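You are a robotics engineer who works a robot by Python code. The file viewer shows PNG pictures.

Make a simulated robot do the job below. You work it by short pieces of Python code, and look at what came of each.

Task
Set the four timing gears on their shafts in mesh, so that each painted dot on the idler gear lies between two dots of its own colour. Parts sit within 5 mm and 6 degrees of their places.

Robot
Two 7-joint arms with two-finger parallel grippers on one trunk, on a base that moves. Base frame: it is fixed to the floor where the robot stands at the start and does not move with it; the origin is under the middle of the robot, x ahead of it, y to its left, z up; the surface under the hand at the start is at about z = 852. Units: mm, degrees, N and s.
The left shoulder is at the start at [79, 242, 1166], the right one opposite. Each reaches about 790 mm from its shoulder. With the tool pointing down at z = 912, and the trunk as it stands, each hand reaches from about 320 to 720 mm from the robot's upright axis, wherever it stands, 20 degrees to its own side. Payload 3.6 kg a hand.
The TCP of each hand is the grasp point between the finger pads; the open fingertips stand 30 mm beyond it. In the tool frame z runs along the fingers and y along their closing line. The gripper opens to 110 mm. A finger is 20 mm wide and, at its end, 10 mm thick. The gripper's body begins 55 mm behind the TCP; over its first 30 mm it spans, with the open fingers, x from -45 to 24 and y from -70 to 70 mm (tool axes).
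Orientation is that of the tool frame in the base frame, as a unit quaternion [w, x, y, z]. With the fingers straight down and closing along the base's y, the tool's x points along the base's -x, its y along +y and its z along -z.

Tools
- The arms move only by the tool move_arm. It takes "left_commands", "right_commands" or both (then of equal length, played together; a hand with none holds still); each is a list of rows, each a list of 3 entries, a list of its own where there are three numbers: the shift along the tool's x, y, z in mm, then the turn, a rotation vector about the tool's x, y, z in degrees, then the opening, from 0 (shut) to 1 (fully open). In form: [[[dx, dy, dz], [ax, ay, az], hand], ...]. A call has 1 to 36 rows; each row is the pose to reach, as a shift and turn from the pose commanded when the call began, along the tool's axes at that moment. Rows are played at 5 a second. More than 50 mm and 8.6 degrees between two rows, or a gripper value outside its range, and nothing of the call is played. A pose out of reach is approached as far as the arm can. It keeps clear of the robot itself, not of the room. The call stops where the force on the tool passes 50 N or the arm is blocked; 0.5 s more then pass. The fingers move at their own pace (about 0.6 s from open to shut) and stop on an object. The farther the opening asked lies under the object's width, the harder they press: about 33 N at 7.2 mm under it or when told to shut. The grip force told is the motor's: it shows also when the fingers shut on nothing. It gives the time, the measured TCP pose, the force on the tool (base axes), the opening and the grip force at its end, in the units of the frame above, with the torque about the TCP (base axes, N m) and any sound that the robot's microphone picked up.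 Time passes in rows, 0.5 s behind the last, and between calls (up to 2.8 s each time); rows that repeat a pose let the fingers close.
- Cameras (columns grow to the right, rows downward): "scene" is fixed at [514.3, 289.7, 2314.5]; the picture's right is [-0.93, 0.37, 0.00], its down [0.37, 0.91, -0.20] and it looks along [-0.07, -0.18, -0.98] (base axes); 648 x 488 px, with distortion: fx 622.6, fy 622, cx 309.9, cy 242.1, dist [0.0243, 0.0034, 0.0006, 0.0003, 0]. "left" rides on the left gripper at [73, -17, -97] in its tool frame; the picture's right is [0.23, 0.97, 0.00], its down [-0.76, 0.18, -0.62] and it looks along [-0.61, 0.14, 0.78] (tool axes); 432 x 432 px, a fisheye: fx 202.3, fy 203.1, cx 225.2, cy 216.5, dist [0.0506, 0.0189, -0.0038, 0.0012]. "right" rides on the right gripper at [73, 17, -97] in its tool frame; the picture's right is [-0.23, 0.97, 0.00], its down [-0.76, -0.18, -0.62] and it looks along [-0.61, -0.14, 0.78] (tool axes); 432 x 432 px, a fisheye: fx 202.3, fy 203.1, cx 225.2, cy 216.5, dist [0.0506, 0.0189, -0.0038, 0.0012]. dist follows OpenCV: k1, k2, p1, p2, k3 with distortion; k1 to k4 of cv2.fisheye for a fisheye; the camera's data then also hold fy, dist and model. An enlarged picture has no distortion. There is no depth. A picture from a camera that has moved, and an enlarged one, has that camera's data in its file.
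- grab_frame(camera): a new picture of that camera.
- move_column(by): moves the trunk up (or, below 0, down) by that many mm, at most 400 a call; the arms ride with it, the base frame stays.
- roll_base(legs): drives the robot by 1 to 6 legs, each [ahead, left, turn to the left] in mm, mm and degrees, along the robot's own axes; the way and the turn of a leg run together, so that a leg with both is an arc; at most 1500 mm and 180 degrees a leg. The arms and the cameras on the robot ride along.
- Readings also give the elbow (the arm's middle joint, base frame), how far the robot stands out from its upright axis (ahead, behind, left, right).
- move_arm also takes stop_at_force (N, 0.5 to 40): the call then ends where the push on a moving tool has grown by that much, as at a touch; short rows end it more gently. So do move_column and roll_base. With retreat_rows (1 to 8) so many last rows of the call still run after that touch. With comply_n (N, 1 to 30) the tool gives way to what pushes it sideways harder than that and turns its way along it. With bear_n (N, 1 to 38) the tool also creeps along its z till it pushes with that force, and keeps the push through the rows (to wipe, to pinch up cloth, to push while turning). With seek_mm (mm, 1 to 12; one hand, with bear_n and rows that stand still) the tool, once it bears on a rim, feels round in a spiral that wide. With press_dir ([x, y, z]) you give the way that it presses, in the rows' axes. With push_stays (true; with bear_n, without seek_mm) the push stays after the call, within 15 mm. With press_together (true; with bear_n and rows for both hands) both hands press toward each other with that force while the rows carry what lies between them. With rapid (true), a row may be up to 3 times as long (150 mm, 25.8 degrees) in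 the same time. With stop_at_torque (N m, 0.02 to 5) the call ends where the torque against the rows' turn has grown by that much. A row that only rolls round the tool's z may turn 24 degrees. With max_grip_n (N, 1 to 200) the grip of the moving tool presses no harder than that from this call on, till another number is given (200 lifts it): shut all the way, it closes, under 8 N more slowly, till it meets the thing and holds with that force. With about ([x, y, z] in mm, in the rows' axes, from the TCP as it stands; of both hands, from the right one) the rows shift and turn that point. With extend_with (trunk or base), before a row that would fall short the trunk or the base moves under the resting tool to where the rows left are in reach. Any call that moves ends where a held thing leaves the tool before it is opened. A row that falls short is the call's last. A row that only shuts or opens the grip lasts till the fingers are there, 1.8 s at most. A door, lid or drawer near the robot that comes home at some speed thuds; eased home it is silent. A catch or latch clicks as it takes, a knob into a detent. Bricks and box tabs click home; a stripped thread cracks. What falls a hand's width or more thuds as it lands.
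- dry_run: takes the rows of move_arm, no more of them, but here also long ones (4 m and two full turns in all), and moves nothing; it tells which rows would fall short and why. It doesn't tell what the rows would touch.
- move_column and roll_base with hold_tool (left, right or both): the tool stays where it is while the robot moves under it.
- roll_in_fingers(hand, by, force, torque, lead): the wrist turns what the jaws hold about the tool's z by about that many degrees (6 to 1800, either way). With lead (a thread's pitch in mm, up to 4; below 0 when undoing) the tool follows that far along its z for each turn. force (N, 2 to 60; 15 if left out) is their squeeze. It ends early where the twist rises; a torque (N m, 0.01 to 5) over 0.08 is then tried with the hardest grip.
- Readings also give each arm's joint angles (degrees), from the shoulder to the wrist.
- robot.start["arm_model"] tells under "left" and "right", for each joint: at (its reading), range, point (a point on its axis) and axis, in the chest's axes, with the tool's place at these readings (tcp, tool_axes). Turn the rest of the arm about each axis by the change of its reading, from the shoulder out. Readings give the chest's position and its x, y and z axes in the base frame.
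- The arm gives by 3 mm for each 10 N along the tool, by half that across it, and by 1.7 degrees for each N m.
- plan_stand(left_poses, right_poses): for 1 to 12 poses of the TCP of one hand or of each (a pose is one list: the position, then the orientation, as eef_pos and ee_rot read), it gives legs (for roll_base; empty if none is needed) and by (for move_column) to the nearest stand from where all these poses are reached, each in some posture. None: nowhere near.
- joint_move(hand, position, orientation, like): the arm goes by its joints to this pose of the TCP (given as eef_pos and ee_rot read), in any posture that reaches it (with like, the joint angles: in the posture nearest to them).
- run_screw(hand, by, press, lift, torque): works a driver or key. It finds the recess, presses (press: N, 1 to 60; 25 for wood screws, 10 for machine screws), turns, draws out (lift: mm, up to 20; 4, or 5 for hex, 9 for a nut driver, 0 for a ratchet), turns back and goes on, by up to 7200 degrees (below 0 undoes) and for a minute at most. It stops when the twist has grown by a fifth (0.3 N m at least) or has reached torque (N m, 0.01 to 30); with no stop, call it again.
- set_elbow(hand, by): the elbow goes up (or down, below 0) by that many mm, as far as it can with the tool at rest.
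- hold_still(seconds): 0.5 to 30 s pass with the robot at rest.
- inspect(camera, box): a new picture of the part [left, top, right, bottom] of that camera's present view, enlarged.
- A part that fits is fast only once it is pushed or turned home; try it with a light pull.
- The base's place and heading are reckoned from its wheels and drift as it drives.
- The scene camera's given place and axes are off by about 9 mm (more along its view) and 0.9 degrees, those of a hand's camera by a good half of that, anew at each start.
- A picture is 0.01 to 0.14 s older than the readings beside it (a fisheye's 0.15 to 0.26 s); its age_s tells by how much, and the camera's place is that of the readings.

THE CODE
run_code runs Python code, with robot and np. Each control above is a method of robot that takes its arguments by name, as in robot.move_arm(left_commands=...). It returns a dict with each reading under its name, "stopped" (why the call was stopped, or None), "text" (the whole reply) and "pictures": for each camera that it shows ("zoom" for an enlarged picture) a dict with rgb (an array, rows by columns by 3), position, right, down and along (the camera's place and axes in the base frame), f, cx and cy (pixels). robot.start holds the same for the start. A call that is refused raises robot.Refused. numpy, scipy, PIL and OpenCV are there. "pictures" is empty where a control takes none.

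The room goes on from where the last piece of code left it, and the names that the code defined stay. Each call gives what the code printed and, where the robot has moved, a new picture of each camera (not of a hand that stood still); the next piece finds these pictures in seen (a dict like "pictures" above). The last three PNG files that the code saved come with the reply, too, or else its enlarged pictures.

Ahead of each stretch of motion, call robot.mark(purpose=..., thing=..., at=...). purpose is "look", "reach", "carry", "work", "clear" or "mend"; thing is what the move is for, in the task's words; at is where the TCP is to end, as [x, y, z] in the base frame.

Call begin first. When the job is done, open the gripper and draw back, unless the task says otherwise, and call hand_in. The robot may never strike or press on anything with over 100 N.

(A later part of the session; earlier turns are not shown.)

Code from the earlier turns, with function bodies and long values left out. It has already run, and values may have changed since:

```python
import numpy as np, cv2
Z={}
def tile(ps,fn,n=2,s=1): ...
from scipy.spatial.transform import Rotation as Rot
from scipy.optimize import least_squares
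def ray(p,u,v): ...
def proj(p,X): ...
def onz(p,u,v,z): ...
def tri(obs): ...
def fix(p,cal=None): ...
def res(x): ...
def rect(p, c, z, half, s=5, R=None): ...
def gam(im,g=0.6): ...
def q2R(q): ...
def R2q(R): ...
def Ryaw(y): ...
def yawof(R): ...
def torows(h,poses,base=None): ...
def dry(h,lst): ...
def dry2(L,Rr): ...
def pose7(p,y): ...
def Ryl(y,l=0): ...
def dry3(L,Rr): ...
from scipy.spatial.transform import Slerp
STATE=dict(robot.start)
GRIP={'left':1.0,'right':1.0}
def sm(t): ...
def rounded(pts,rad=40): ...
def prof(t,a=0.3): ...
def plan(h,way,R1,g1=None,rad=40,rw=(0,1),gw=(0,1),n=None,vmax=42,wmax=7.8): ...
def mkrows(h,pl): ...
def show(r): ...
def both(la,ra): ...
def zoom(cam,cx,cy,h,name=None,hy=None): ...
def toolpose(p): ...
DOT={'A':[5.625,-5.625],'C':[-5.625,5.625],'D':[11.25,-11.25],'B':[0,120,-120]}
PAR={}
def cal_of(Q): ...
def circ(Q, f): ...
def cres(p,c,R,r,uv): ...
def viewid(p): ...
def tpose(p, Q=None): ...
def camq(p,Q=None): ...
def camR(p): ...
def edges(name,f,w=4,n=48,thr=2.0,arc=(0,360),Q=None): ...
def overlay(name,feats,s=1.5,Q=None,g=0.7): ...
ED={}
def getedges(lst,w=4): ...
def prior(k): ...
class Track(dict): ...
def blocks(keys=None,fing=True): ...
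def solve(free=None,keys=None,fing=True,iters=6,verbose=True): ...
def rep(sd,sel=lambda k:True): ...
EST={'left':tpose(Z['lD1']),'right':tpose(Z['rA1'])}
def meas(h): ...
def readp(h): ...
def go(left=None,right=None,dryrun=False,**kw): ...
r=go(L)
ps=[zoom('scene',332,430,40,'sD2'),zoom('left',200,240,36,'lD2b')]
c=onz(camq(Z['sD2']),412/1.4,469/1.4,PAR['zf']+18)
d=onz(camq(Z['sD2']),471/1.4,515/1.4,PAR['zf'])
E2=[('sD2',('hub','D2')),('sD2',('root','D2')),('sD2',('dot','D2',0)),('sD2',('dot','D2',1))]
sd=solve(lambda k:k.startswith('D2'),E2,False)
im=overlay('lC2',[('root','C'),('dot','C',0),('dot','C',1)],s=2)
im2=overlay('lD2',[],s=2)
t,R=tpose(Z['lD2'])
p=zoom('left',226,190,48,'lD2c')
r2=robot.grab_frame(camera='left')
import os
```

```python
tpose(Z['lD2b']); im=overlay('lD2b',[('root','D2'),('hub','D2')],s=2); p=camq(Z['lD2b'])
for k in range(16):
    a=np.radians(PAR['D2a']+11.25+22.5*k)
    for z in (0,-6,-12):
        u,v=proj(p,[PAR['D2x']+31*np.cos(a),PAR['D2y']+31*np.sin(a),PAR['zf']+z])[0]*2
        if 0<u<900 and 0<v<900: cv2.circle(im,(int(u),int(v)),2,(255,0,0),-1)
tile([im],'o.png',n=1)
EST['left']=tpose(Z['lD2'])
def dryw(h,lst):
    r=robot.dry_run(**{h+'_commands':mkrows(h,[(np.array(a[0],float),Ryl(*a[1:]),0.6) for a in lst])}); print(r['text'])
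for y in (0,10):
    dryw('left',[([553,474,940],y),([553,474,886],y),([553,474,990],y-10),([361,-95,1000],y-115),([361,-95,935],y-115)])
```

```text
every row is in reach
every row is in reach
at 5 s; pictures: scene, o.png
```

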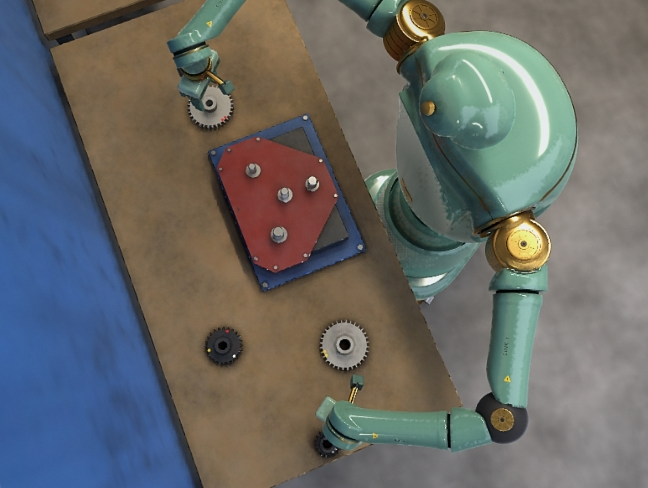

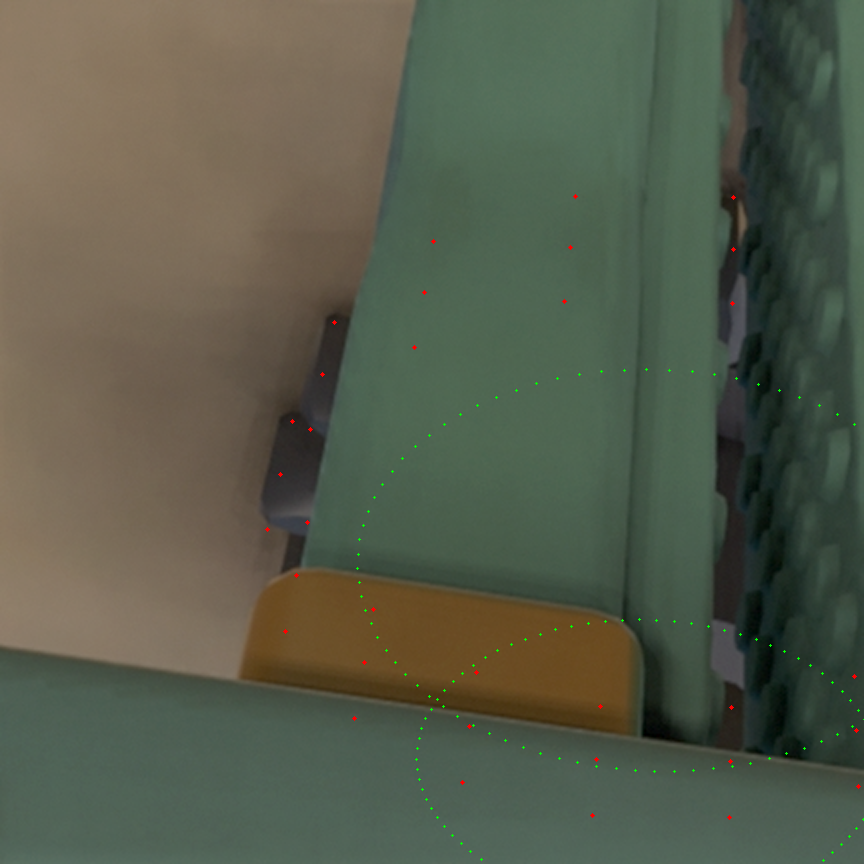

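```python
p0=EST['left'][0]; tgt=np.array([PAR['D2x'],PAR['D2y'],925.])
L=plan('left',[p0+[4,4,45],tgt],Ryl(0),0.62,rad=35,n=8,rw=(0.1,1),gw=(0,0.7)); L+=[L[-1]]
print(np.array([l[0] for l in L]))
robot.mark(purpose='mend',thing='crank gear with the white dots',at=tgt.tolist())
r=go(L)
zoom('left',226,168,40,'lD3'); print(tpose(Z['lD3'])[0])
tile([overlay('lD3',[('hub','D2'),('root','D2'),('dot','D2',0)],s=2)],'o.png',n=1)
```

```text
[[502.23 427.47 885.67]
 [503.3  428.53 896.43]
 [507.68 432.61 912.01]
 [517.45 441.52 922.89]
 [530.06 452.91 925.97]
 [542.54 464.16 925.47]
 [550.61 471.42 925.12]
 [553.3  473.85 925.  ]
 [553.3  473.85 925.  ]]
left [553.5, 472.0, 925.5] yaw -0.23 z [0.0, 0.004, -1.0] F [-1.3, -0.4, -0.2] T [0.03, -0.05, -0.01] gap 68.1 0.0 [94.4, 58.6, -91.5, 68.5, 120.6, -100.7, 40.9]
right [514.3, -386.1, 964.1] yaw -45.03 z [0.002, -0.005, -1.0] F [-0.1, 0.3, -0.7] T [0.01, 0.0, -0.02] gap 66.1 0.0 [115.0, 60.5, -113.6, 92.2, -111.8, 95.6, -134.3]
{'stopped': None, 't': 7.6, "left joints allow a turn about the tool's z of": [220.0, -140.0], 'trunk travel left (down, up)': [-282.0, 481.0], 'robot x, y, heading': [-2.3, -1.6, -0.1], 'stands out': [612.0, 270.0, 559.0, 571.0], 'chest position': [60.0, 0.5, 1170.5], 'chest axes': [[0.9864, 0.0, -0.1643], [0.0, 1.0, 0.0], [0.1643, 0.0, 0.9864]]}
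[553.05 472.83 925.08]
at 8 s; pictures: scene, left, o.png
```

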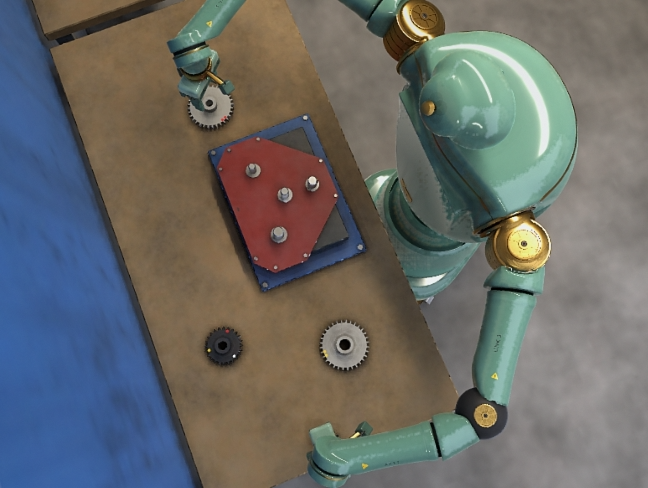

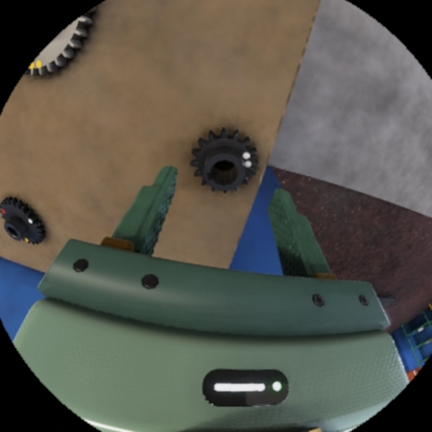

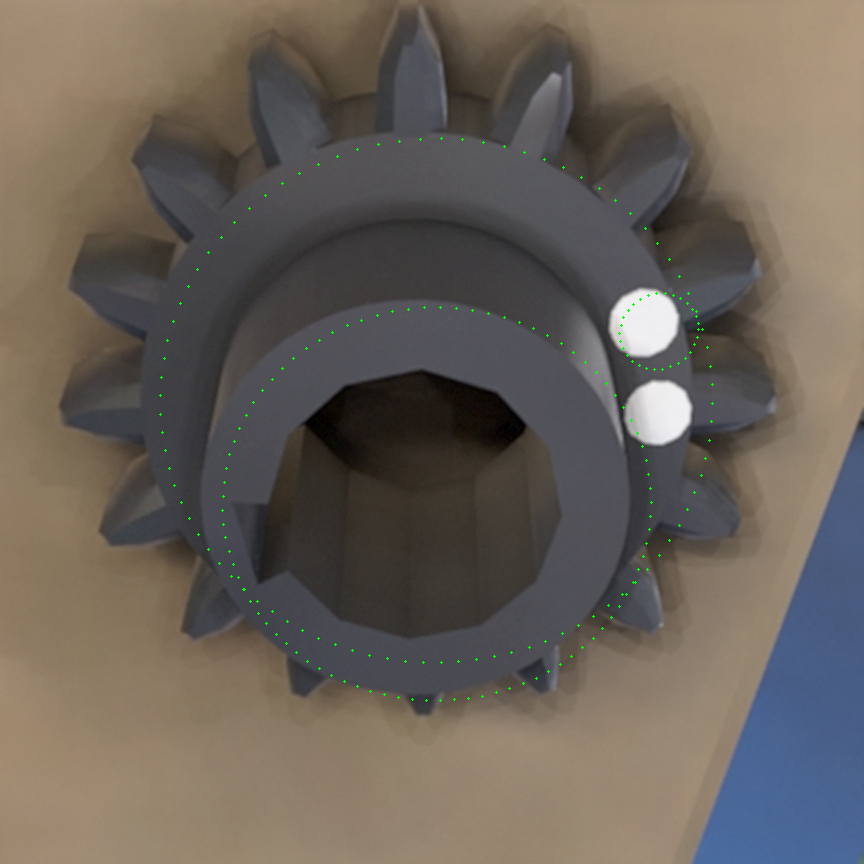

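```python
PAR['Drdot']=2.9
_circ=circ
def circ(Q,f):
    c,R,r=_circ(Q,f)
    if f[0]=='dot' and f[1][0]=='D': r=Q['Drdot']
    return c,R,r
def setview(name,f,u,v):
    # shift the view's pose so that feature f's centre falls on pixel u,v
    p=Z[name]; tpose(p); c=circ(PAR,f)[0]; X=onz(camq(p),u,v,c[2])
    PAR[p['vid']+'_0']+=c[0]-X[0]; PAR[p['vid']+'_1']+=c[1]-X[1]
setview('lD3',('hub','D2'),415/2,497/2)
zoom('left',24,221,24,'lB3'); zoom('left',58,46,36,'lC3'); tpose(Z['lB3']); tpose(Z['lC3'])
E3=[('lD3',('hub','D2')),('lD3',('root','D2')),('lD3',('dot','D2',0)),('lD3',('dot','D2',1)),
    ('lB3',('hub','B')),('lB3',('root','B')),('lB3',('dot','B',0)),('lB3',('dot','B',1)),('lC3',('root','C')),('lC3',('dot','C',0)),('lC3',('dot','C',1))]
getedges(E3,7); sd=solve(); getedges(E3+E2,3); sd=solve(); rep(sd)
EST['left']=tpose(Z['lD3']); print(EST['left'][0],yawof(EST['left'][1]),EST['left'][1].apply([0,0,1]).round(4).tolist())
tile([overlay(n_,[f for m,f in E3 if m==n_],s=1.4) for n_ in ('lD3','lB3','lC3')],'o.png',n=3)
```

```text
n 3108 median |r| 0.223 step 0.006
n 3107 median |r| 0.22 step 0.005
scene0=-2.02(2.03)  scene1=10.62(1.74)  scene2=-16.53(1.14)  scene3=0.02(0.07)  scene4=-0.19(0.08)  scene5=-0.02(0.04)  left0=1.06(0.15)  left1=-0.95(0.26)  left2=3.97(0.55)  left3=0.30(0.06)  left4=-0.39(0.05)  left5=0.05(0.05)  right0=-1.54(0.23)  right1=4.92(0.31)  right2=-0.29(0.51)  right3=-0.13(0.09)  right4=0.05(0.08)  right5=-0.15(0.05)  s1x=479.61(0.43)  s1y=-180.16(0.40)  s1rt=6.47(0.04)  s1rc=17.80(0.05)  s2x=430.59(0.39)  s2y=-95.32(0.35)  s2rt=7.96(0.04)  s2rc=17.79(0.05)  s3x=360.61(0.37)  s3y=-95.33(0.36)  s3rt=8.96(0.04)  s3rc=16.75(0.05)  s4x=479.53(0.38)  s4y=-10.41(0.31)  s4rt=10.45(0.04)  s4rc=19.80(0.05)  zt=927.99(0.69)  zc=895.23(0.71)  zf=851.53(0.70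)  hh=17.96(0.07)  rdot=3.30(0.03)  fw=9.86(0.06)  fd=1.12(0.13)  fz=30.01(0.30)  Ax=517.79(0.52)  Ay=-394.78(0.57)  Aa=113.96(0.11)  Arh=17.91(0.05)  Arr=51.79(0.08)  Ard=48.84(0.10)  Bx=695.40(0.49)  By=179.57(0.33)  Ba=115.06(0.15)  Brh=18.00(0.06)  Brr=37.83(0.06)  Brd=34.85(0.09)  Cx=432.24(0.37)  Cy=283.48(0.33)  Ca=1.75(0.11)  Crh=20.02(0.06)  Crr=51.86(0.07)  Crd=48.89(0.10)  Dx=501.31(0.43)  Dy=427.80(0.42)  Da=111.82(0.30)  Drh=17.01(0.04)  Drr=23.81(0.04)  Drd=20.86(0.08)  v0_0=-0.77(0.39)  v0_1=0.23(0.39)  v0_2=-0.37(0.36)  v0_3=-0.03(0.07)  v0_4=0.02(0.07)  v0_5=0.08(0.06)  v1_0=0.85(0.33)  v1_1=-0.63(0.33)  v1_2=-0.44(0.33)  v1_3=-0.03(0.05)  v1_4=-0.00(0.06)  v1_5=-0.01(0.04)  v2_0=-0.09(0.36)  v2_1=-0.58(0.37)  v2_2=0.28(0.33)  v2_3=-0.03(0.06)  v2_4=-0.02(0.06)  v2_5=0.01(0.05)  v3_0=-0.08(0.46)  v3_1=-0.08(0.49)  v3_2=0.23(0.38)  v3_3=-0.01(0.08)  v3_4=-0.00(0.07)  v3_5=0.00(0.07)  D2x=553.00(0.47)  D2y=472.94(0.45)  D2a=115.01(0.26)  v5_0=-0.00(0.38)  v5_1=0.92(0.42)  v5_2=0.26(0.34)  v5_3=0.02(0.06)  v5_4=0.01(0.06)  v5_5=-0.02(0.04)  Drdot=2.86(0.05)
[553.04 473.75 925.34] -0.08879441391791472 [0.0002, 0.0037, -1.0]
at 8 s; pictures: o.png
```

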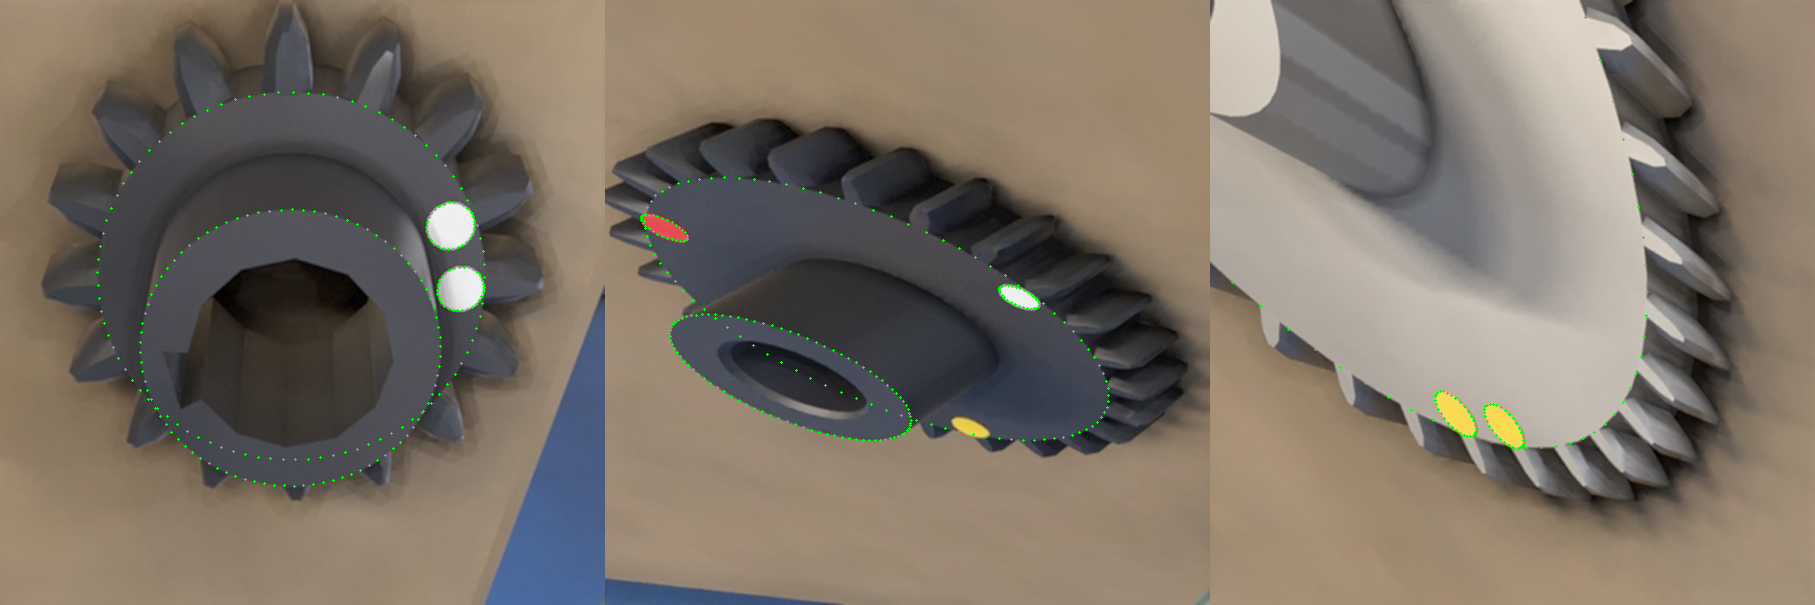

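```python
tgt=np.array([PAR['D2x'],PAR['D2y'],PAR['zf']+34.])
L=plan('left',[tgt],Ryl(0),n=5); L=[(p,R,0.46) for p,R,g in L]
robot.mark(purpose='reach',thing='crank gear with the white dots',at=tgt.tolist())
r=go(L)
zoom('left',226,190,50,'lD4'); print(tpose(Z['lD4'])[0])
tile([overlay('lD4',[('hub','D2'),('root','D2'),('dot','D2',0)],s=2)],'o.png',n=1)
```

```text
left [551.7, 471.7, 886.5] yaw -0.23 z [-0.002, 0.004, -1.0] F [-0.6, -0.9, 0.4] T [-0.02, 0.03, -0.02] gap 51.1 0.0 [91.7, 57.4, -94.6, 66.9, 118.3, -93.3, 37.3]
right [514.1, -386.1, 964.4] yaw -45.03 z [0.003, -0.003, -1.0] F [-1.1, 1.4, 0.1] T [0.01, -0.03, 0.03] gap 66.1 0.0 [115.4, 60.7, -113.6, 92.4, -111.9, 95.9, -134.4]
{'stopped': None, 't': 9.1, "left joints allow a turn about the tool's z of": [210.0, -140.0], 'trunk travel left (down, up)': [-282.0, 481.0], 'robot x, y, heading': [-2.3, -1.6, -0.1], 'stands out': [611.0, 270.0, 555.0, 571.0], 'chest position': [58.7, -0.3, 1168.3], 'chest axes': [[0.9862, 0.0, -0.1656], [0.0, 1.0, -0.0001], [0.1656, 0.0001, 0.9862]]}
[552.77 471.82 886.57]
at 9 s; pictures: scene, left, o.png
```

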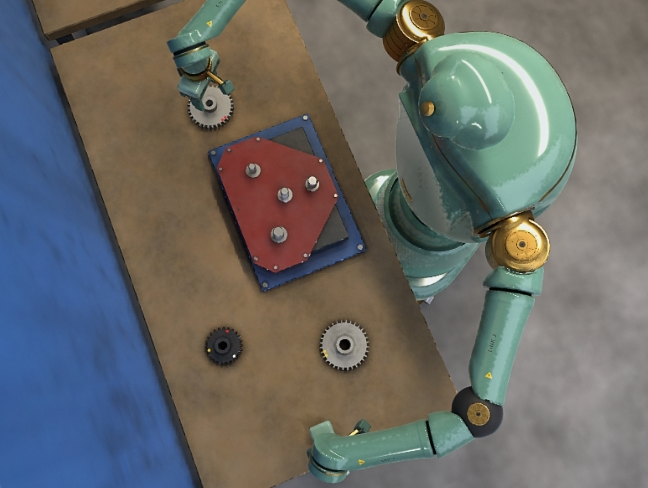

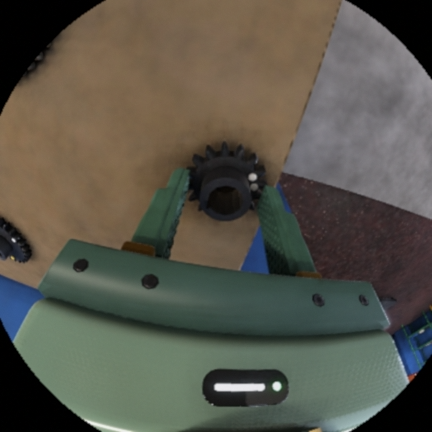

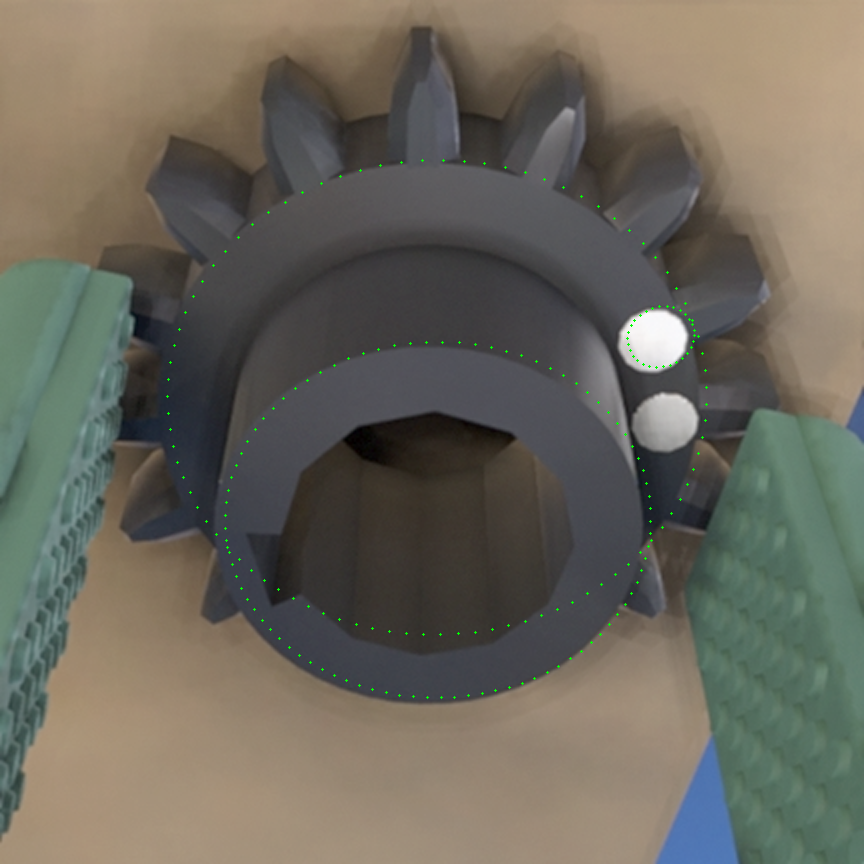

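```python
def hold(h,g,n=1,**kw):
    r=robot.move_arm(**{h+'_commands':[[[0,0,0],[0,0,0],g]]*n},**kw); STATE.update(r); GRIP[h]=g; show(r); return r
r=hold('left',0.0,1,max_grip_n=7)
zoom('left',226,190,50,'lD5'); print(tpose(Z['lD5'])[0])
tile([overlay('lD5',[('hub','D2'),('root','D2'),('dot','D2',0)],s=2)],'o.png',n=1)
```

```text
left [551.9, 472.1, 886.9] yaw -0.23 z [0.002, -0.006, -1.0] F [1.2, 0.0, 0.8] T [0.01, 0.06, 0.02] gap 33.7 10.0 [91.6, 57.6, -94.3, 66.8, 118.6, -93.2, 36.9]
right [514.4, -386.2, 964.0] yaw -45.03 z [0.002, -0.005, -1.0] F [-0.3, 0.2, 0.4] T [0.01, 0.0, 0.02] gap 66.1 0.1 [115.3, 60.6, -113.6, 92.4, -111.9, 95.9, -134.4]
{'stopped': None, 't': 10.6, "left joints allow a turn about the tool's z of": [210.0, -140.0], 'trunk travel left (down, up)': [-282.0, 481.0], 'robot x, y, heading': [-2.3, -1.6, -0.1], 'stands out': [610.0, 270.0, 556.0, 572.0], 'chest position': [59.1, -0.5, 1168.3], 'chest axes': [[0.9861, -0.0001, -0.166], [0.0001, 1.0, 0.0], [0.166, -0.0001, 0.9861]]}
[552.15 473.76 885.36]
at 11 s; pictures: scene, left, o.png
```

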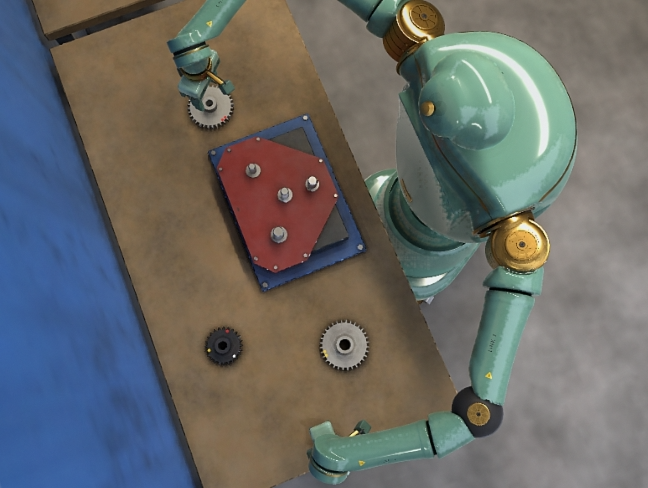

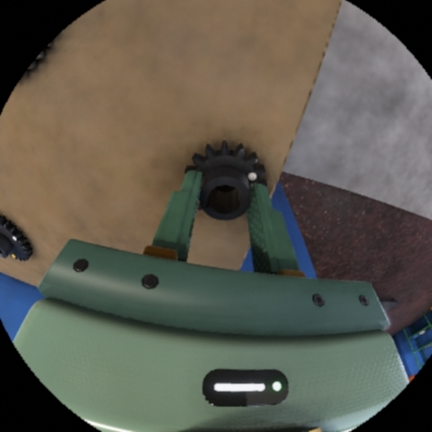

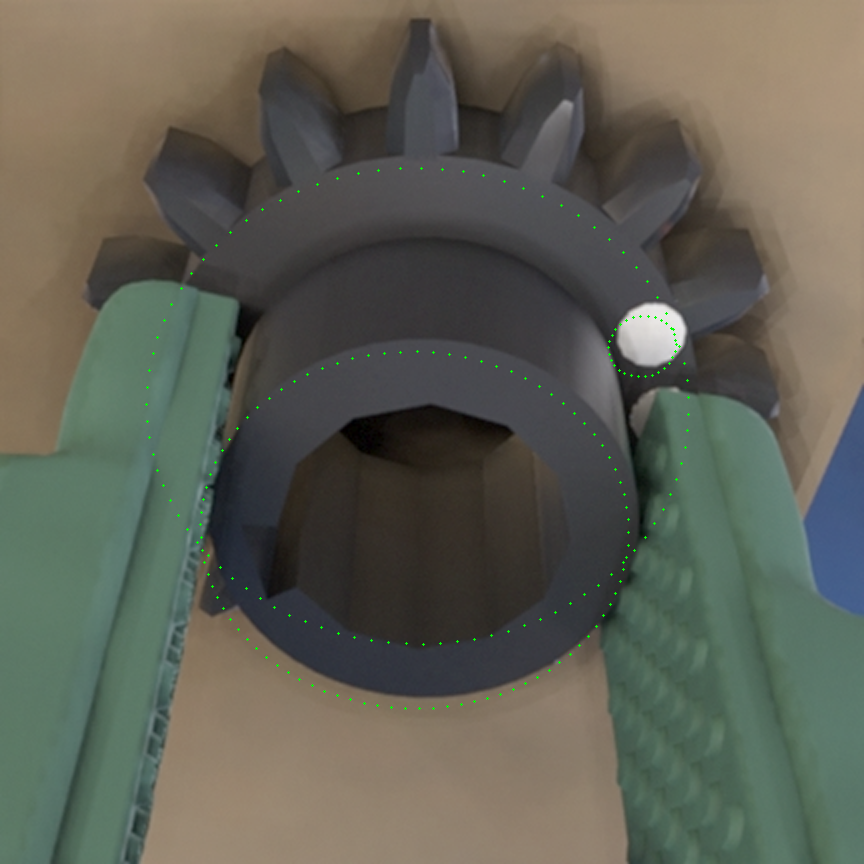

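```python
def inhand(name,g,init,feats=None,w=(8,4,3),tilt=True,verbose=True):
    # fit gear g in picture name; returns pose in the tool frame (face centre, rotation)
    inst=g+'_'+name; p=Z[name]; t,R=tpose(p); c=t+R.apply(init[0]); Rg=R*init[1]
    zz=Rg.apply([0,0,1]); tv=np.degrees(np.cross([0,0,1],zz)); a=(Rot.from_rotvec(np.radians(tv)).inv()*Rg).as_euler('zyx',degrees=True)[0]
    PAR.update({inst+'x':c[0],inst+'y':c[1],inst+'z':c[2],inst+'a':a,inst+'tx':tv[0],inst+'ty':tv[1]})
    E=[(name,(f[0],inst)+tuple(f[1:])) for f in (feats or [('hub',),('root',)]+[('dot',j) for j in range(len(DOT[g]))])]
    for ww in w:
        getedges(E,ww); sd=solve(lambda k:k.startswith(inst) and (tilt or k[-2:] not in('tx','ty')),E,False,verbose=False)
    for e in E: ED.pop(e,None)
    c,Rm,_=circ(PAR,('root',inst)); out=(R.inv().apply(c-t),R.inv()*Rot.from_matrix(Rm))
    if verbose:
        ax=out[1].apply([1,0,0]); print(name,'tool frame: face centre',out[0],'axis',out[1].apply([0,0,1]).round(4).tolist(),'mark dir %.2f'%np.degrees(np.arctan2(ax[1],ax[0])),'sd',np.round(list(sd.values()),2))
    return out,[f for _,f in E]
def totool(name,inst):
    t,R=tpose(Z[name]); c,Rm,_=circ(PAR,('root',inst)); return (R.inv().apply(c-t),R.inv()*Rot.from_matrix(Rm))
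H4,_=inhand('lD4','D',totool('lD4','D2'))
FD=[('hub',),('root',),('dot',0)]
H5,_=inhand('lD5','D',H4,FD)
r=hold('left',0.0,2,max_grip_n=18)
zoom('left',226,190,50,'lD6')
H6,fs=inhand('lD6','D',H5,FD)
tile([overlay('lD6',fs,s=2)],'o.png',n=1)
```

```text
lD4 tool frame: face centre [-0.29  0.14 34.05] axis [-0.0, 0.0057, -1.0] mark dir 64.99 sd [0.13 0.06 0.21 0.35 0.25 0.29]
lD5 tool frame: face centre [ 0.27 -0.15 34.16] axis [-0.0035, -0.0034, -1.0] mark dir 64.92 sd [0.14 0.09 0.24 0.45 0.33 0.29]
left [551.8, 472.2, 886.9] yaw -0.23 z [0.002, -0.006, -1.0] F [-0.4, -0.5, 0.8] T [0.04, -0.01, -0.02] gap 33.6 15.8 [91.5, 57.6, -94.3, 66.7, 118.6, -93.3, 36.9]
right [514.2, -386.1, 964.1] yaw -45.03 z [0.002, -0.005, -1.0] F [-0.1, 0.7, 0.8] T [-0.02, 0.03, -0.01] gap 66.1 0.1 [115.3, 60.6, -113.6, 92.4, -111.9, 95.9, -134.4]
{'stopped': None, 't': 11.1, "left joints allow a turn about the tool's z of": [210.0, -140.0], 'trunk travel left (down, up)': [-282.0, 481.0], 'robot x, y, heading': [-2.3, -1.6, -0.1], 'stands out': [610.0, 270.0, 556.0, 572.0], 'chest position': [58.8, -0.5, 1168.3], 'chest axes': [[0.9862, 0.0001, -0.1657], [-0.0001, 1.0, 0.0001], [0.1657, -0.0001, 0.9862]]}
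lD6 tool frame: face centre [ 0.24 -0.12 34.2 ] axis [-0.003, -0.0033, -1.0] mark dir 64.90 sd [0.15 0.08 0.24 0.44 0.3  0.29]
at 11 s; pictures: scene, o.png
```

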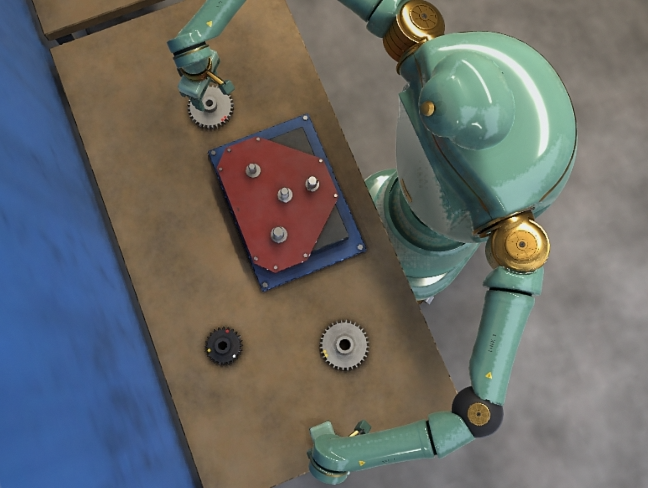

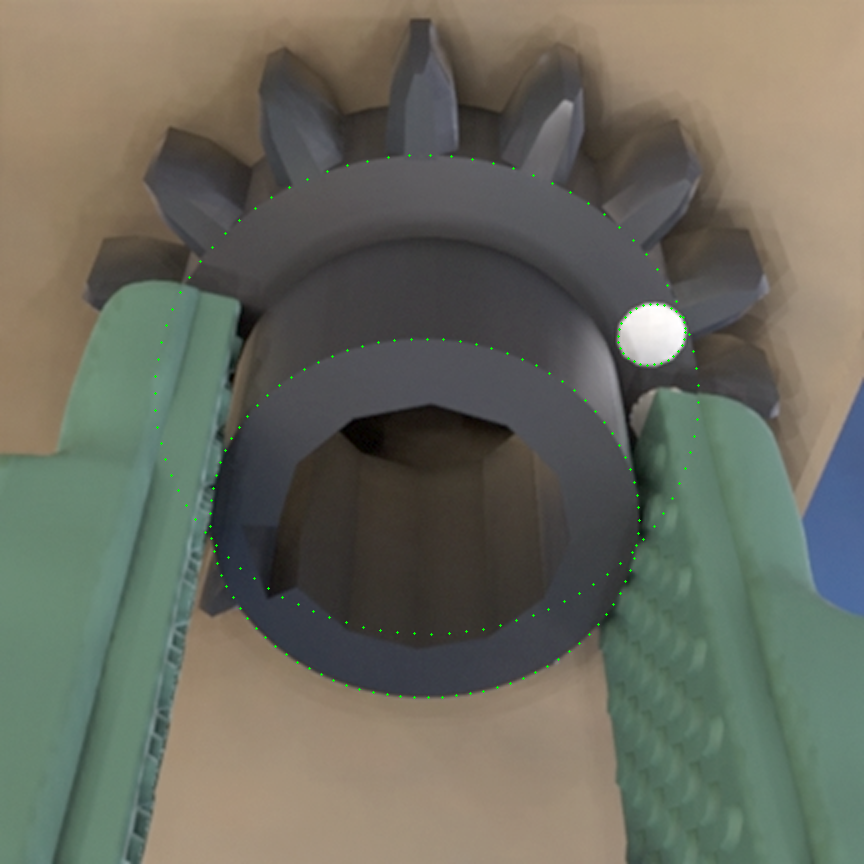

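```python
_prior=prior
def prior(k):
    if k[0]=='v': return 0,(0.8 if int(k[-1])<3 else 0.18)
    return _prior(k)
K,e=tri([(camq(Z['r3']),205.5,160.5),(camq(Z['s3']),377,194.5),(camq(Z['l3']),165,156)])
print('key',K,e,np.degrees(np.arctan2(K[1]-PAR['s3y'],K[0]-PAR['s3x'])),np.hypot(K[1]-PAR['s3y'],K[0]-PAR['s3x']))
def placepose(H,xy,zface,mark,level=False):
    # tool pose that puts the held gear's face centre at xy,zface with its mark at azimuth mark
    Rg=Rot.from_euler('z',mark,degrees=True); R=Rg*H[1].inv()
    return np.array([xy[0],xy[1],zface])-R.apply(H[0]),R
pt,Rt=placepose(H6,(PAR['s3x'],PAR['s3y']),PAR['zt']+8+12,0.0); print(pt,yawof(Rt),Rt.apply([0,0,1]).round(4).tolist())
Rt=Ryl(yawof(Rt))
p0=EST['left'][0]
L=plan('left',[p0+[-8,-25,120],pt+[3,10,22],pt],Rt,0.0,rad=90,rw=(0.08,0.92)); L+=[L[-1]]
print(len(L)); print(np.array([l[0] for l in L]))
if go(L,dryrun=True):
    robot.mark(purpose='carry',thing='crank gear with the white dots',at=pt.tolist())
    r=go(L)
```

```text
key [348.33 -95.16 921.37] [np.float64(0.15486607428753302), np.float64(0.33066576677064713), np.float64(0.2182472819801511)] 179.19516968215316 12.281279734539428
[360.76 -95.56 982.19] -115.09583352153993 [-0.0042, -0.0013, -1.0]
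25
[[ 552.81  472.37  888.26]
 [ 552.27  470.67  896.45]
 [ 551.36  467.82  910.11]
 [ 549.94  463.43  929.12]
 [ 547.07  454.69  952.5 ]
 [ 541.4   437.69  977.32]
 [ 531.74  409.01  996.98]
 [ 519.18  371.93 1005.03]
 [ 506.23  333.82 1005.24]
 [ 493.28  295.7  1005.15]
 [ 480.33  257.57 1005.05]
 [ 467.38  219.45 1004.96]
 [ 454.43  181.33 1004.86]
 [ 441.48  143.21 1004.77]
 [ 428.53  105.09 1004.67]
 [ 415.58   66.96 1004.57]
 [ 402.66   28.95 1004.48]
 [ 390.97   -5.47 1004.37]
 [ 381.11  -34.57 1003.22]
 [ 373.11  -58.26 1000.45]
 [ 367.05  -76.31  996.02]
 [ 363.07  -88.35  990.25]
 [ 361.19  -94.17  984.58]
 [ 360.76  -95.56  982.19]
 [ 360.76  -95.56  982.19]]
dry: every row is in reach
left [360.5, -97.2, 984.7] yaw -115.16 z [0.002, -0.006, -1.0] F [-0.3, 0.8, -2.4] T [0.01, 0.0, -0.03] gap 33.6 16.2 [98.7, -3.8, -88.1, 97.6, 126.0, -111.9, 22.6]
right [514.4, -386.2, 964.0] yaw -45.03 z [0.002, -0.005, -1.0] F [-0.4, 0.3, 0.3] T [0.02, 0.01, 0.05] gap 66.1 0.0 [114.7, 60.4, -113.6, 92.1, -111.7, 95.3, -134.3]
{'stopped': None, 't': 16.2, "left joints allow a turn about the tool's z of": [220.0, -200.0], 'trunk travel left (down, up)': [-282.0, 481.0], 'robot x, y, heading': [-2.3, -1.6, -0.1], 'stands out': [571.0, 270.0, 298.0, 571.0], 'chest position': [58.7, 0.3, 1170.4], 'chest axes': [[0.9867, 0.0, -0.1626], [0.0, 1.0, 0.0002], [0.1626, -0.0002, 0.9867]]}
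at 16 s; pictures: scene, left
```

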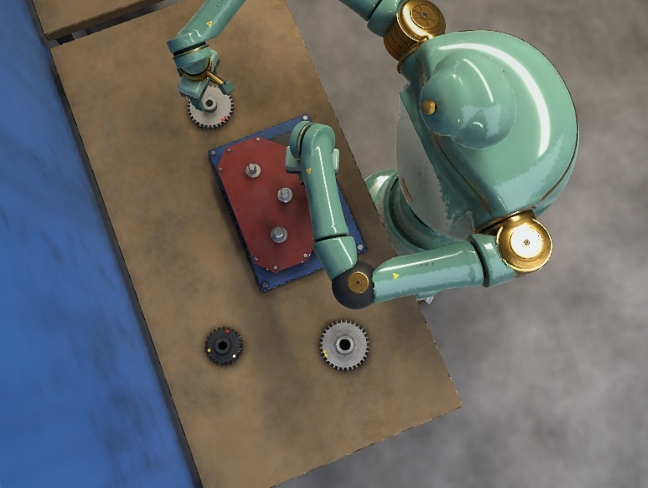

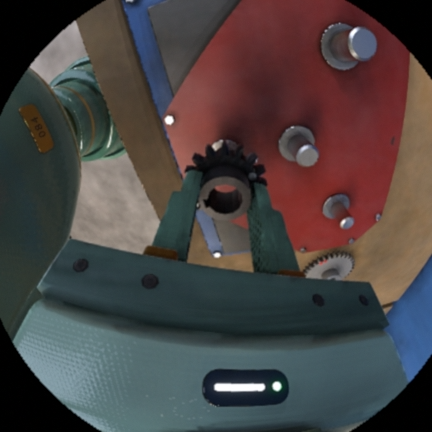

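```python
zoom('left',226,180,50,'lD7'); zoom('left',299,147,28,'l2b'); zoom('left',339,211,25,'l1b'); zoom('left',348,46,34,'l4b')
for k in ('lD7','l2b','l1b','l4b'): tpose(Z[k])
H7,fs=inhand('lD7','D',H6,FD)
E4=[(f'l{i}b',(t,i)) for i in '124' for t in ('top','col')]
tile([overlay('lD7',fs+[('col','3')],s=1.5)]+[overlay(f'l{i}b',[('top',i),('col',i)],s=1.5) for i in '214'],'o.png',n=2)
print(tpose(Z['lD7'])[0],yawof(tpose(Z['lD7'])[1]),tpose(Z['lD7'])[1].apply([0,0,1]).round(4).tolist())
```

```text
lD7 tool frame: face centre [ 0.16 -0.17 34.31] axis [-0.0009, -0.0019, -1.0] mark dir 64.93 sd [0.07 0.16 0.25 0.45 0.3  0.31]
[359.52 -97.62 985.6 ] -115.13011481314736 [0.0004, -0.0042, -1.0]
at 16 s; pictures: o.png
```

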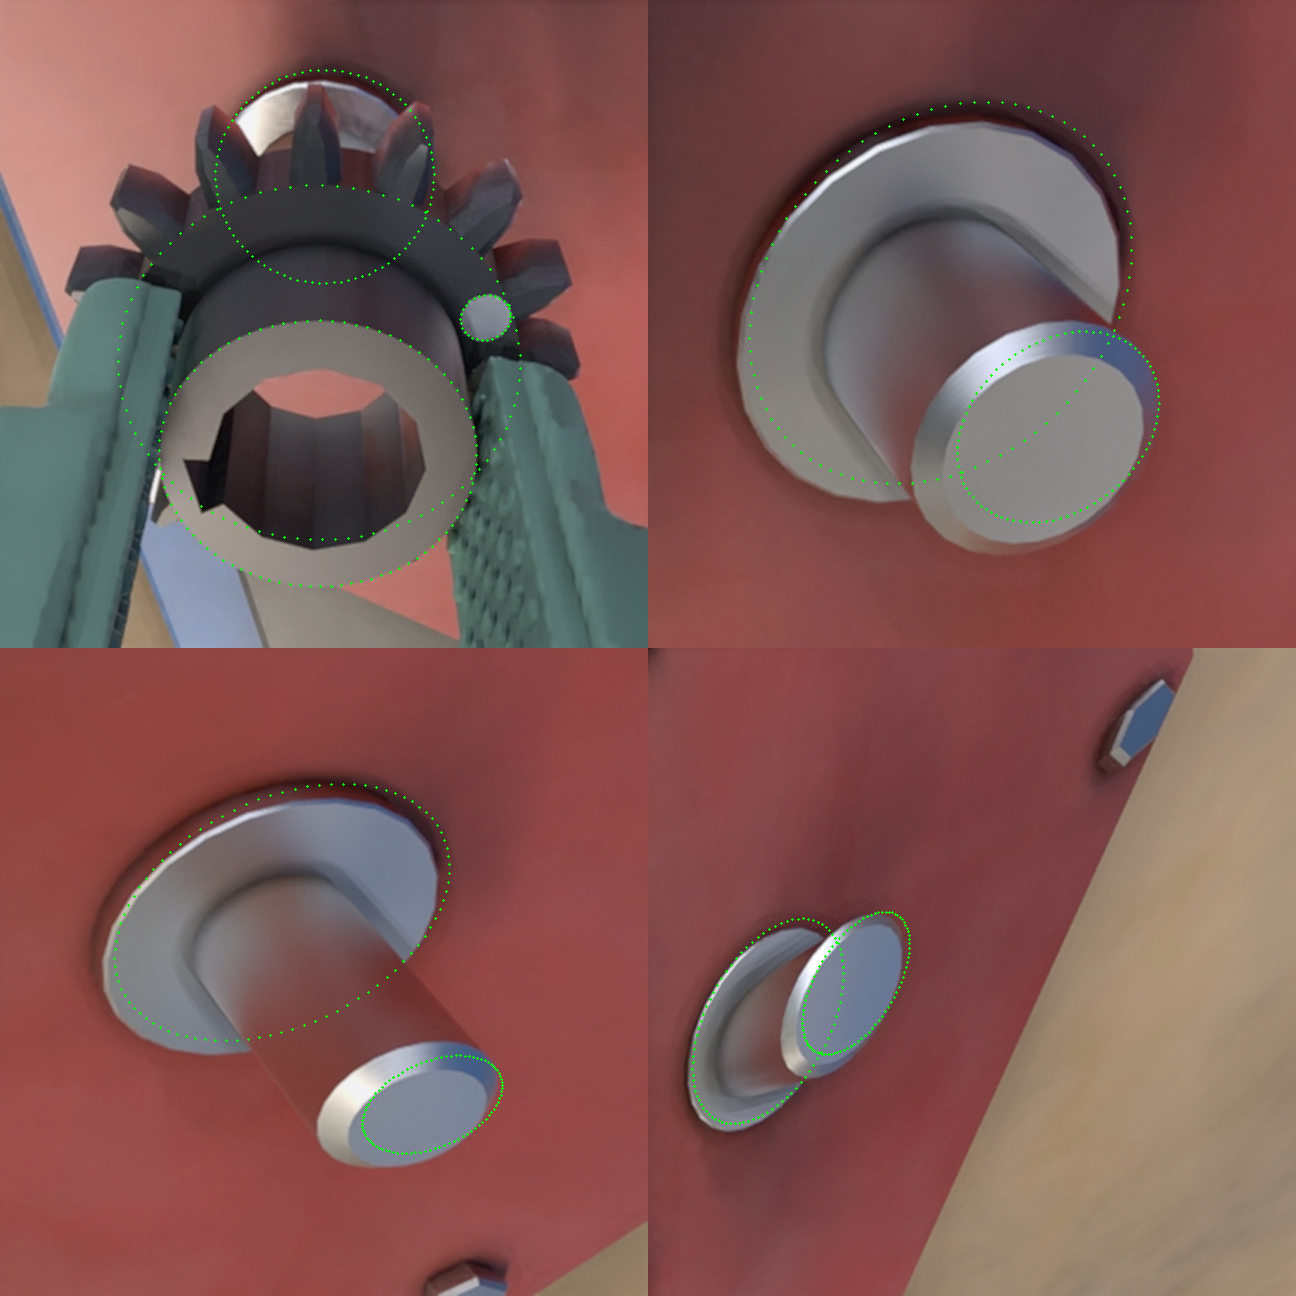

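```python
def ptfit(name,pts):
    # rough view pose from clicked centres [(picture, feature, u, v)]
    vid=Z[name]['vid']; ks=[vid+'_%d'%i for i in range(6)]
    def f(x):
        for k,v in zip(ks,x): PAR[k]=v
        return np.r_[np.concatenate([proj(camq(Z[n]),circ(PAR,ft)[0])[0]-[u,v] for n,ft,u,v in pts])/2,x[:3]/2,x[3:]/0.2]
    s=least_squares(f,np.zeros(6),diff_step=None); f(s.x); print('view',s.x)
ptfit('l2b',[('l2b',('top','2'),(1044-648)/1.5,448/1.5),('l1b',('top','1'),418/1.5,(1114-648)/1.5),('l4b',('top','4'),(850-648)/1.5,(993-648)/1.5)])
vid=Z['l2b']['vid']
getedges(E4,6); sd=solve(lambda k:k.startswith(vid+'_'),E4,False); getedges(E4,3)
e=edges('lD7',('col','3'),w=4,n=20,arc=(30,125)); ED[('lD7',('col','3'))]=e; print(len(e))
sd=solve(); rep(sd,lambda k:k.startswith(('left','s1','s2','s3','s4','z',vid+'_')))
H7,fs=inhand('lD7','D',H7,FD,w=(3,))
t,R=tpose(Z['lD7']); print('tool',t,yawof(R),R.apply([0,0,1]).round(4).tolist())
print('bore bottom',t+R.apply(H7[0])-12*(R*H7[1]).apply([0,0,1]),'shaft',PAR['s3x'],PAR['s3y'],PAR['zt'],'mark',(R*H7[1]).as_euler('zyx',degrees=True))
tile([overlay('lD7',fs+[('col','3')],s=1.5)]+[overlay(f'l{i}b',[('top',i),('col',i)],s=1.5) for i in '214'],'o.png',n=2)
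```

```text
view [ 1.09  1.07 -0.56 -0.13 -0.04  0.01]
n 213 median |r| 0.253 step 0.008
19
n 3342 median |r| 0.217 step 0.005
left0=0.94(0.24)  left1=-1.01(0.31)  left2=3.58(0.53)  left3=0.26(0.09)  left4=-0.35(0.09)  left5=0.06(0.06)  s1x=479.32(0.46)  s1y=-180.42(0.48)  s1rt=6.47(0.03)  s1rc=17.82(0.05)  s2x=430.26(0.41)  s2y=-95.61(0.41)  s2rt=7.96(0.03)  s2rc=17.81(0.04)  s3x=360.29(0.40)  s3y=-95.59(0.42)  s3rt=8.96(0.04)  s3rc=16.78(0.05)  s4x=479.19(0.41)  s4y=-10.68(0.37)  s4rt=10.45(0.04)  s4rc=19.82(0.05)  zt=928.35(0.71)  zc=895.63(0.73)  zf=851.87(0.74)  v8_0=0.88(0.43)  v8_1=0.94(0.43)  v8_2=-0.28(0.40)  v8_3=-0.00(0.10)  v8_4=0.01(0.11)  v8_5=0.02(0.08)
lD7 tool frame: face centre [ 0.36 -0.22 33.99] axis [-0.0004, -0.0029, -1.0] mark dir 64.92 sd [0.07 0.16 0.24 0.45 0.3  0.31]
tool [360.4  -96.67 985.32] -115.1108513202143 [0.0002, -0.0042, -1.0]
bore bottom [360.4  -96.46 939.33] shaft 360.2931524203078 -95.5900189486789 928.3527127770835 mark [-0.03 -0.17 -0.29]
at 16 s; pictures: o.png
```

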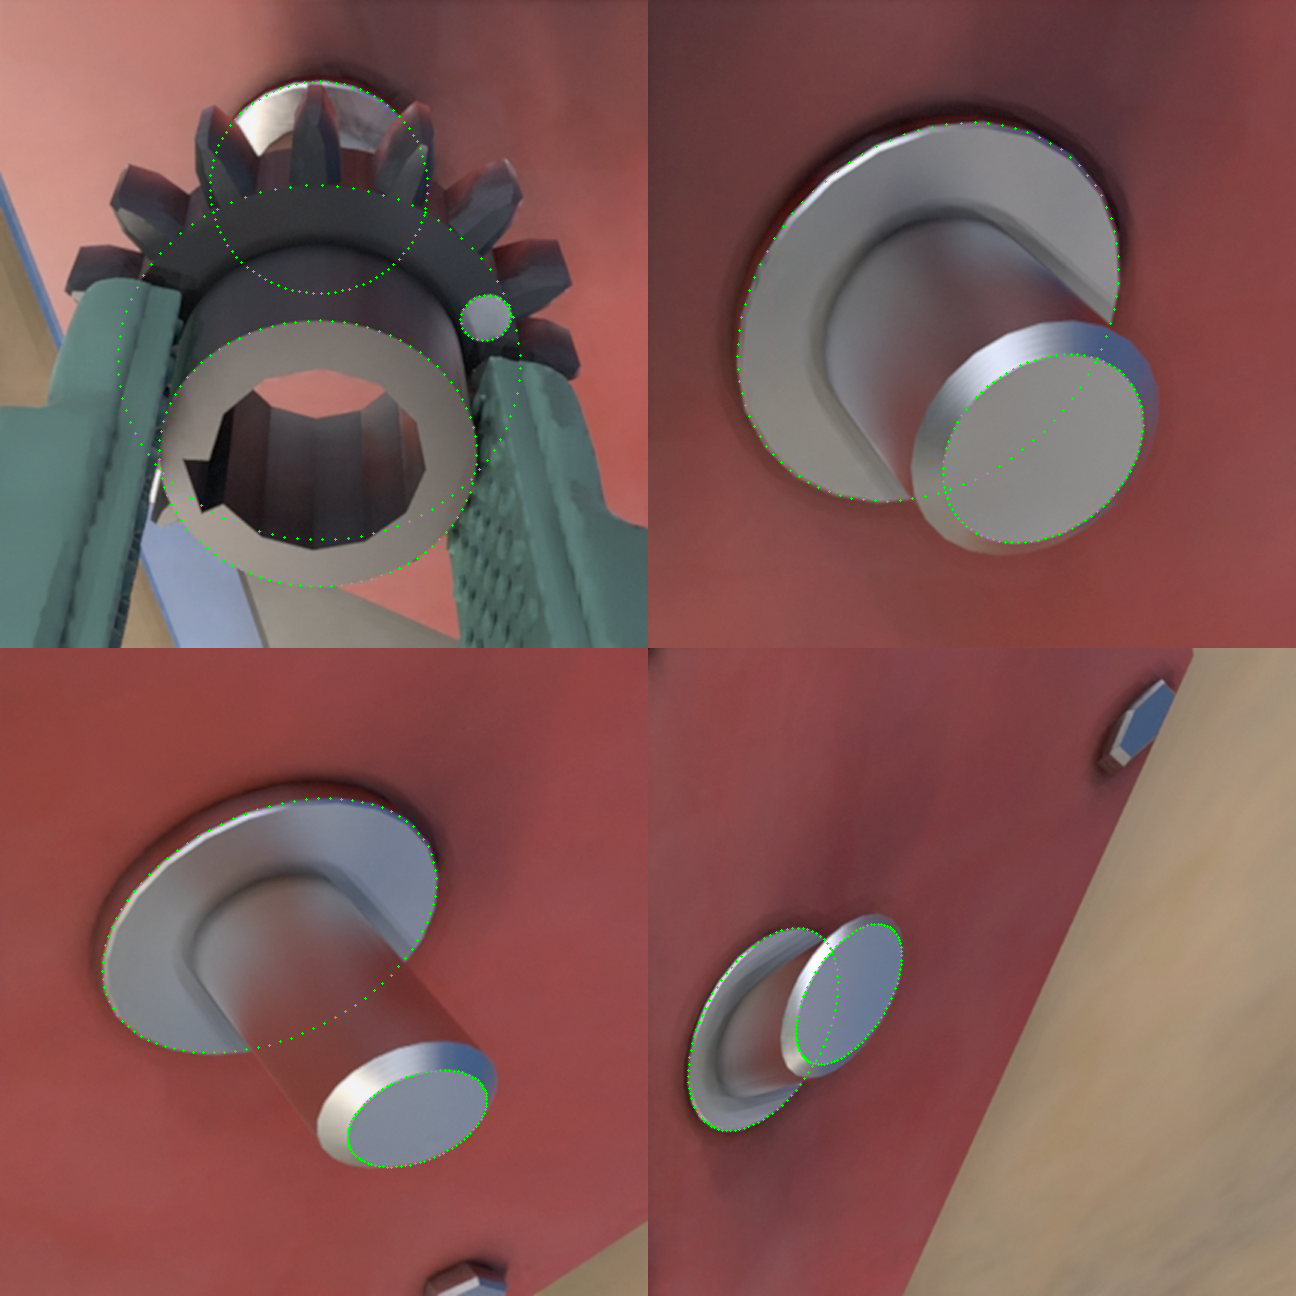

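```python
def insert(h,H,xy,mark,R,over=1.0,force=8,zface=None):
    zface=PAR['zc']+12-over if zface is None else zface
    pt=np.array([xy[0],xy[1],zface])-R.apply(H[0]); p0,Ra=EST[h]
    dz=p0[2]-pt[2]; n=int(np.ceil(dz/4.6)); sl=Slerp([0,1],Rot.concatenate([Ra,R])); L=[]
    for i in range(1,n+1):
        a=min(1,i/2); L.append((np.r_[p0[:2]+(pt-p0)[:2]*a,p0[2]-dz*i/n],sl(a),GRIP[h]))
    return L
EST['left']=tpose(Z['lD7'])
L=insert('left',H7,(PAR['s3x'],PAR['s3y']),0,Ryl(-115.15))
print(len(L),L[-1][0])
robot.mark(purpose='carry',thing='crank gear with the white dots',at=L[-1][0].tolist())
r=go(L,stop_at_force=8); print(r['text'][:200])
zoom('left',226,180,50,'lD8'); H8,fs=inhand('lD8','D',H7,FD); print(tpose(Z['lD8'])[0])
tile([overlay('lD8',fs,s=1.5)],'o.png',n=1)
```

```text
10 [360.34 -96.01 940.62]
left [361.2, -95.3, 942.6] yaw -115.16 z [0.003, 0.002, -1.0] F [-0.4, 0.0, -2.1] T [-0.02, 0.04, -0.01] gap 33.6 16.0 [93.1, -3.8, -90.4, 97.3, 119.5, -110.8, 21.8]
right [514.3, -386.2, 964.0] yaw -45.03 z [0.002, -0.005, -1.0] F [-0.1, -0.1, -0.1] T [0.01, -0.03, 0.0] gap 66.1 0.1 [115.0, 60.5, -113.6, 92.2, -111.8, 95.6, -134.3]
{'stopped': "stopped in row 10 (left hand): the force on the tool changed by as much as was asked; the commanded pose now lies on the row's line, as far along as the tool got", 't': 19.0, "left joints allow a turn about the tool's z of": [220.0, -200.0], 'trunk travel left (down, up)': [-282.0, 481.0], 'robot x, y, heading': [-2.3, -1.6, -0.1], 'stands out': [571.0, 270.0, 298.0, 571.0], 'chest position': [59.7, 0.2, 1170.2], 'chest axes': [[0.9864, 0.0, -0.1641], [0.0, 1.0, 0.0001], [0.1641, -0.0001, 0.9864]], 'stopped in row 10 (left hand)': "the force on the tool changed by as much as was asked; the commanded pose now lies on the row's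 line, as far along as the tool got"}
t: 19.0
left_eef_pos: [361.2, -95.3, 942.6]
left_ee_rot: [0.0, 0.844, 0.536, 0.002]
left_wrist_force: [-0.4, 0.0, -2.1]
left_torque: [-0.02, 0.04, -0.01]
left_finger_gap: 33.6
left_grasp_force: 16.0
l
lD8 tool frame: face centre [ 0.43 -0.25 33.75] axis [0.0005, -0.0018, -1.0] mark dir 64.95 sd [0.07 0.16 0.25 0.45 0.27 0.32]
[359.73 -95.32 942.26]
at 19 s; pictures: scene, left, o.png
```

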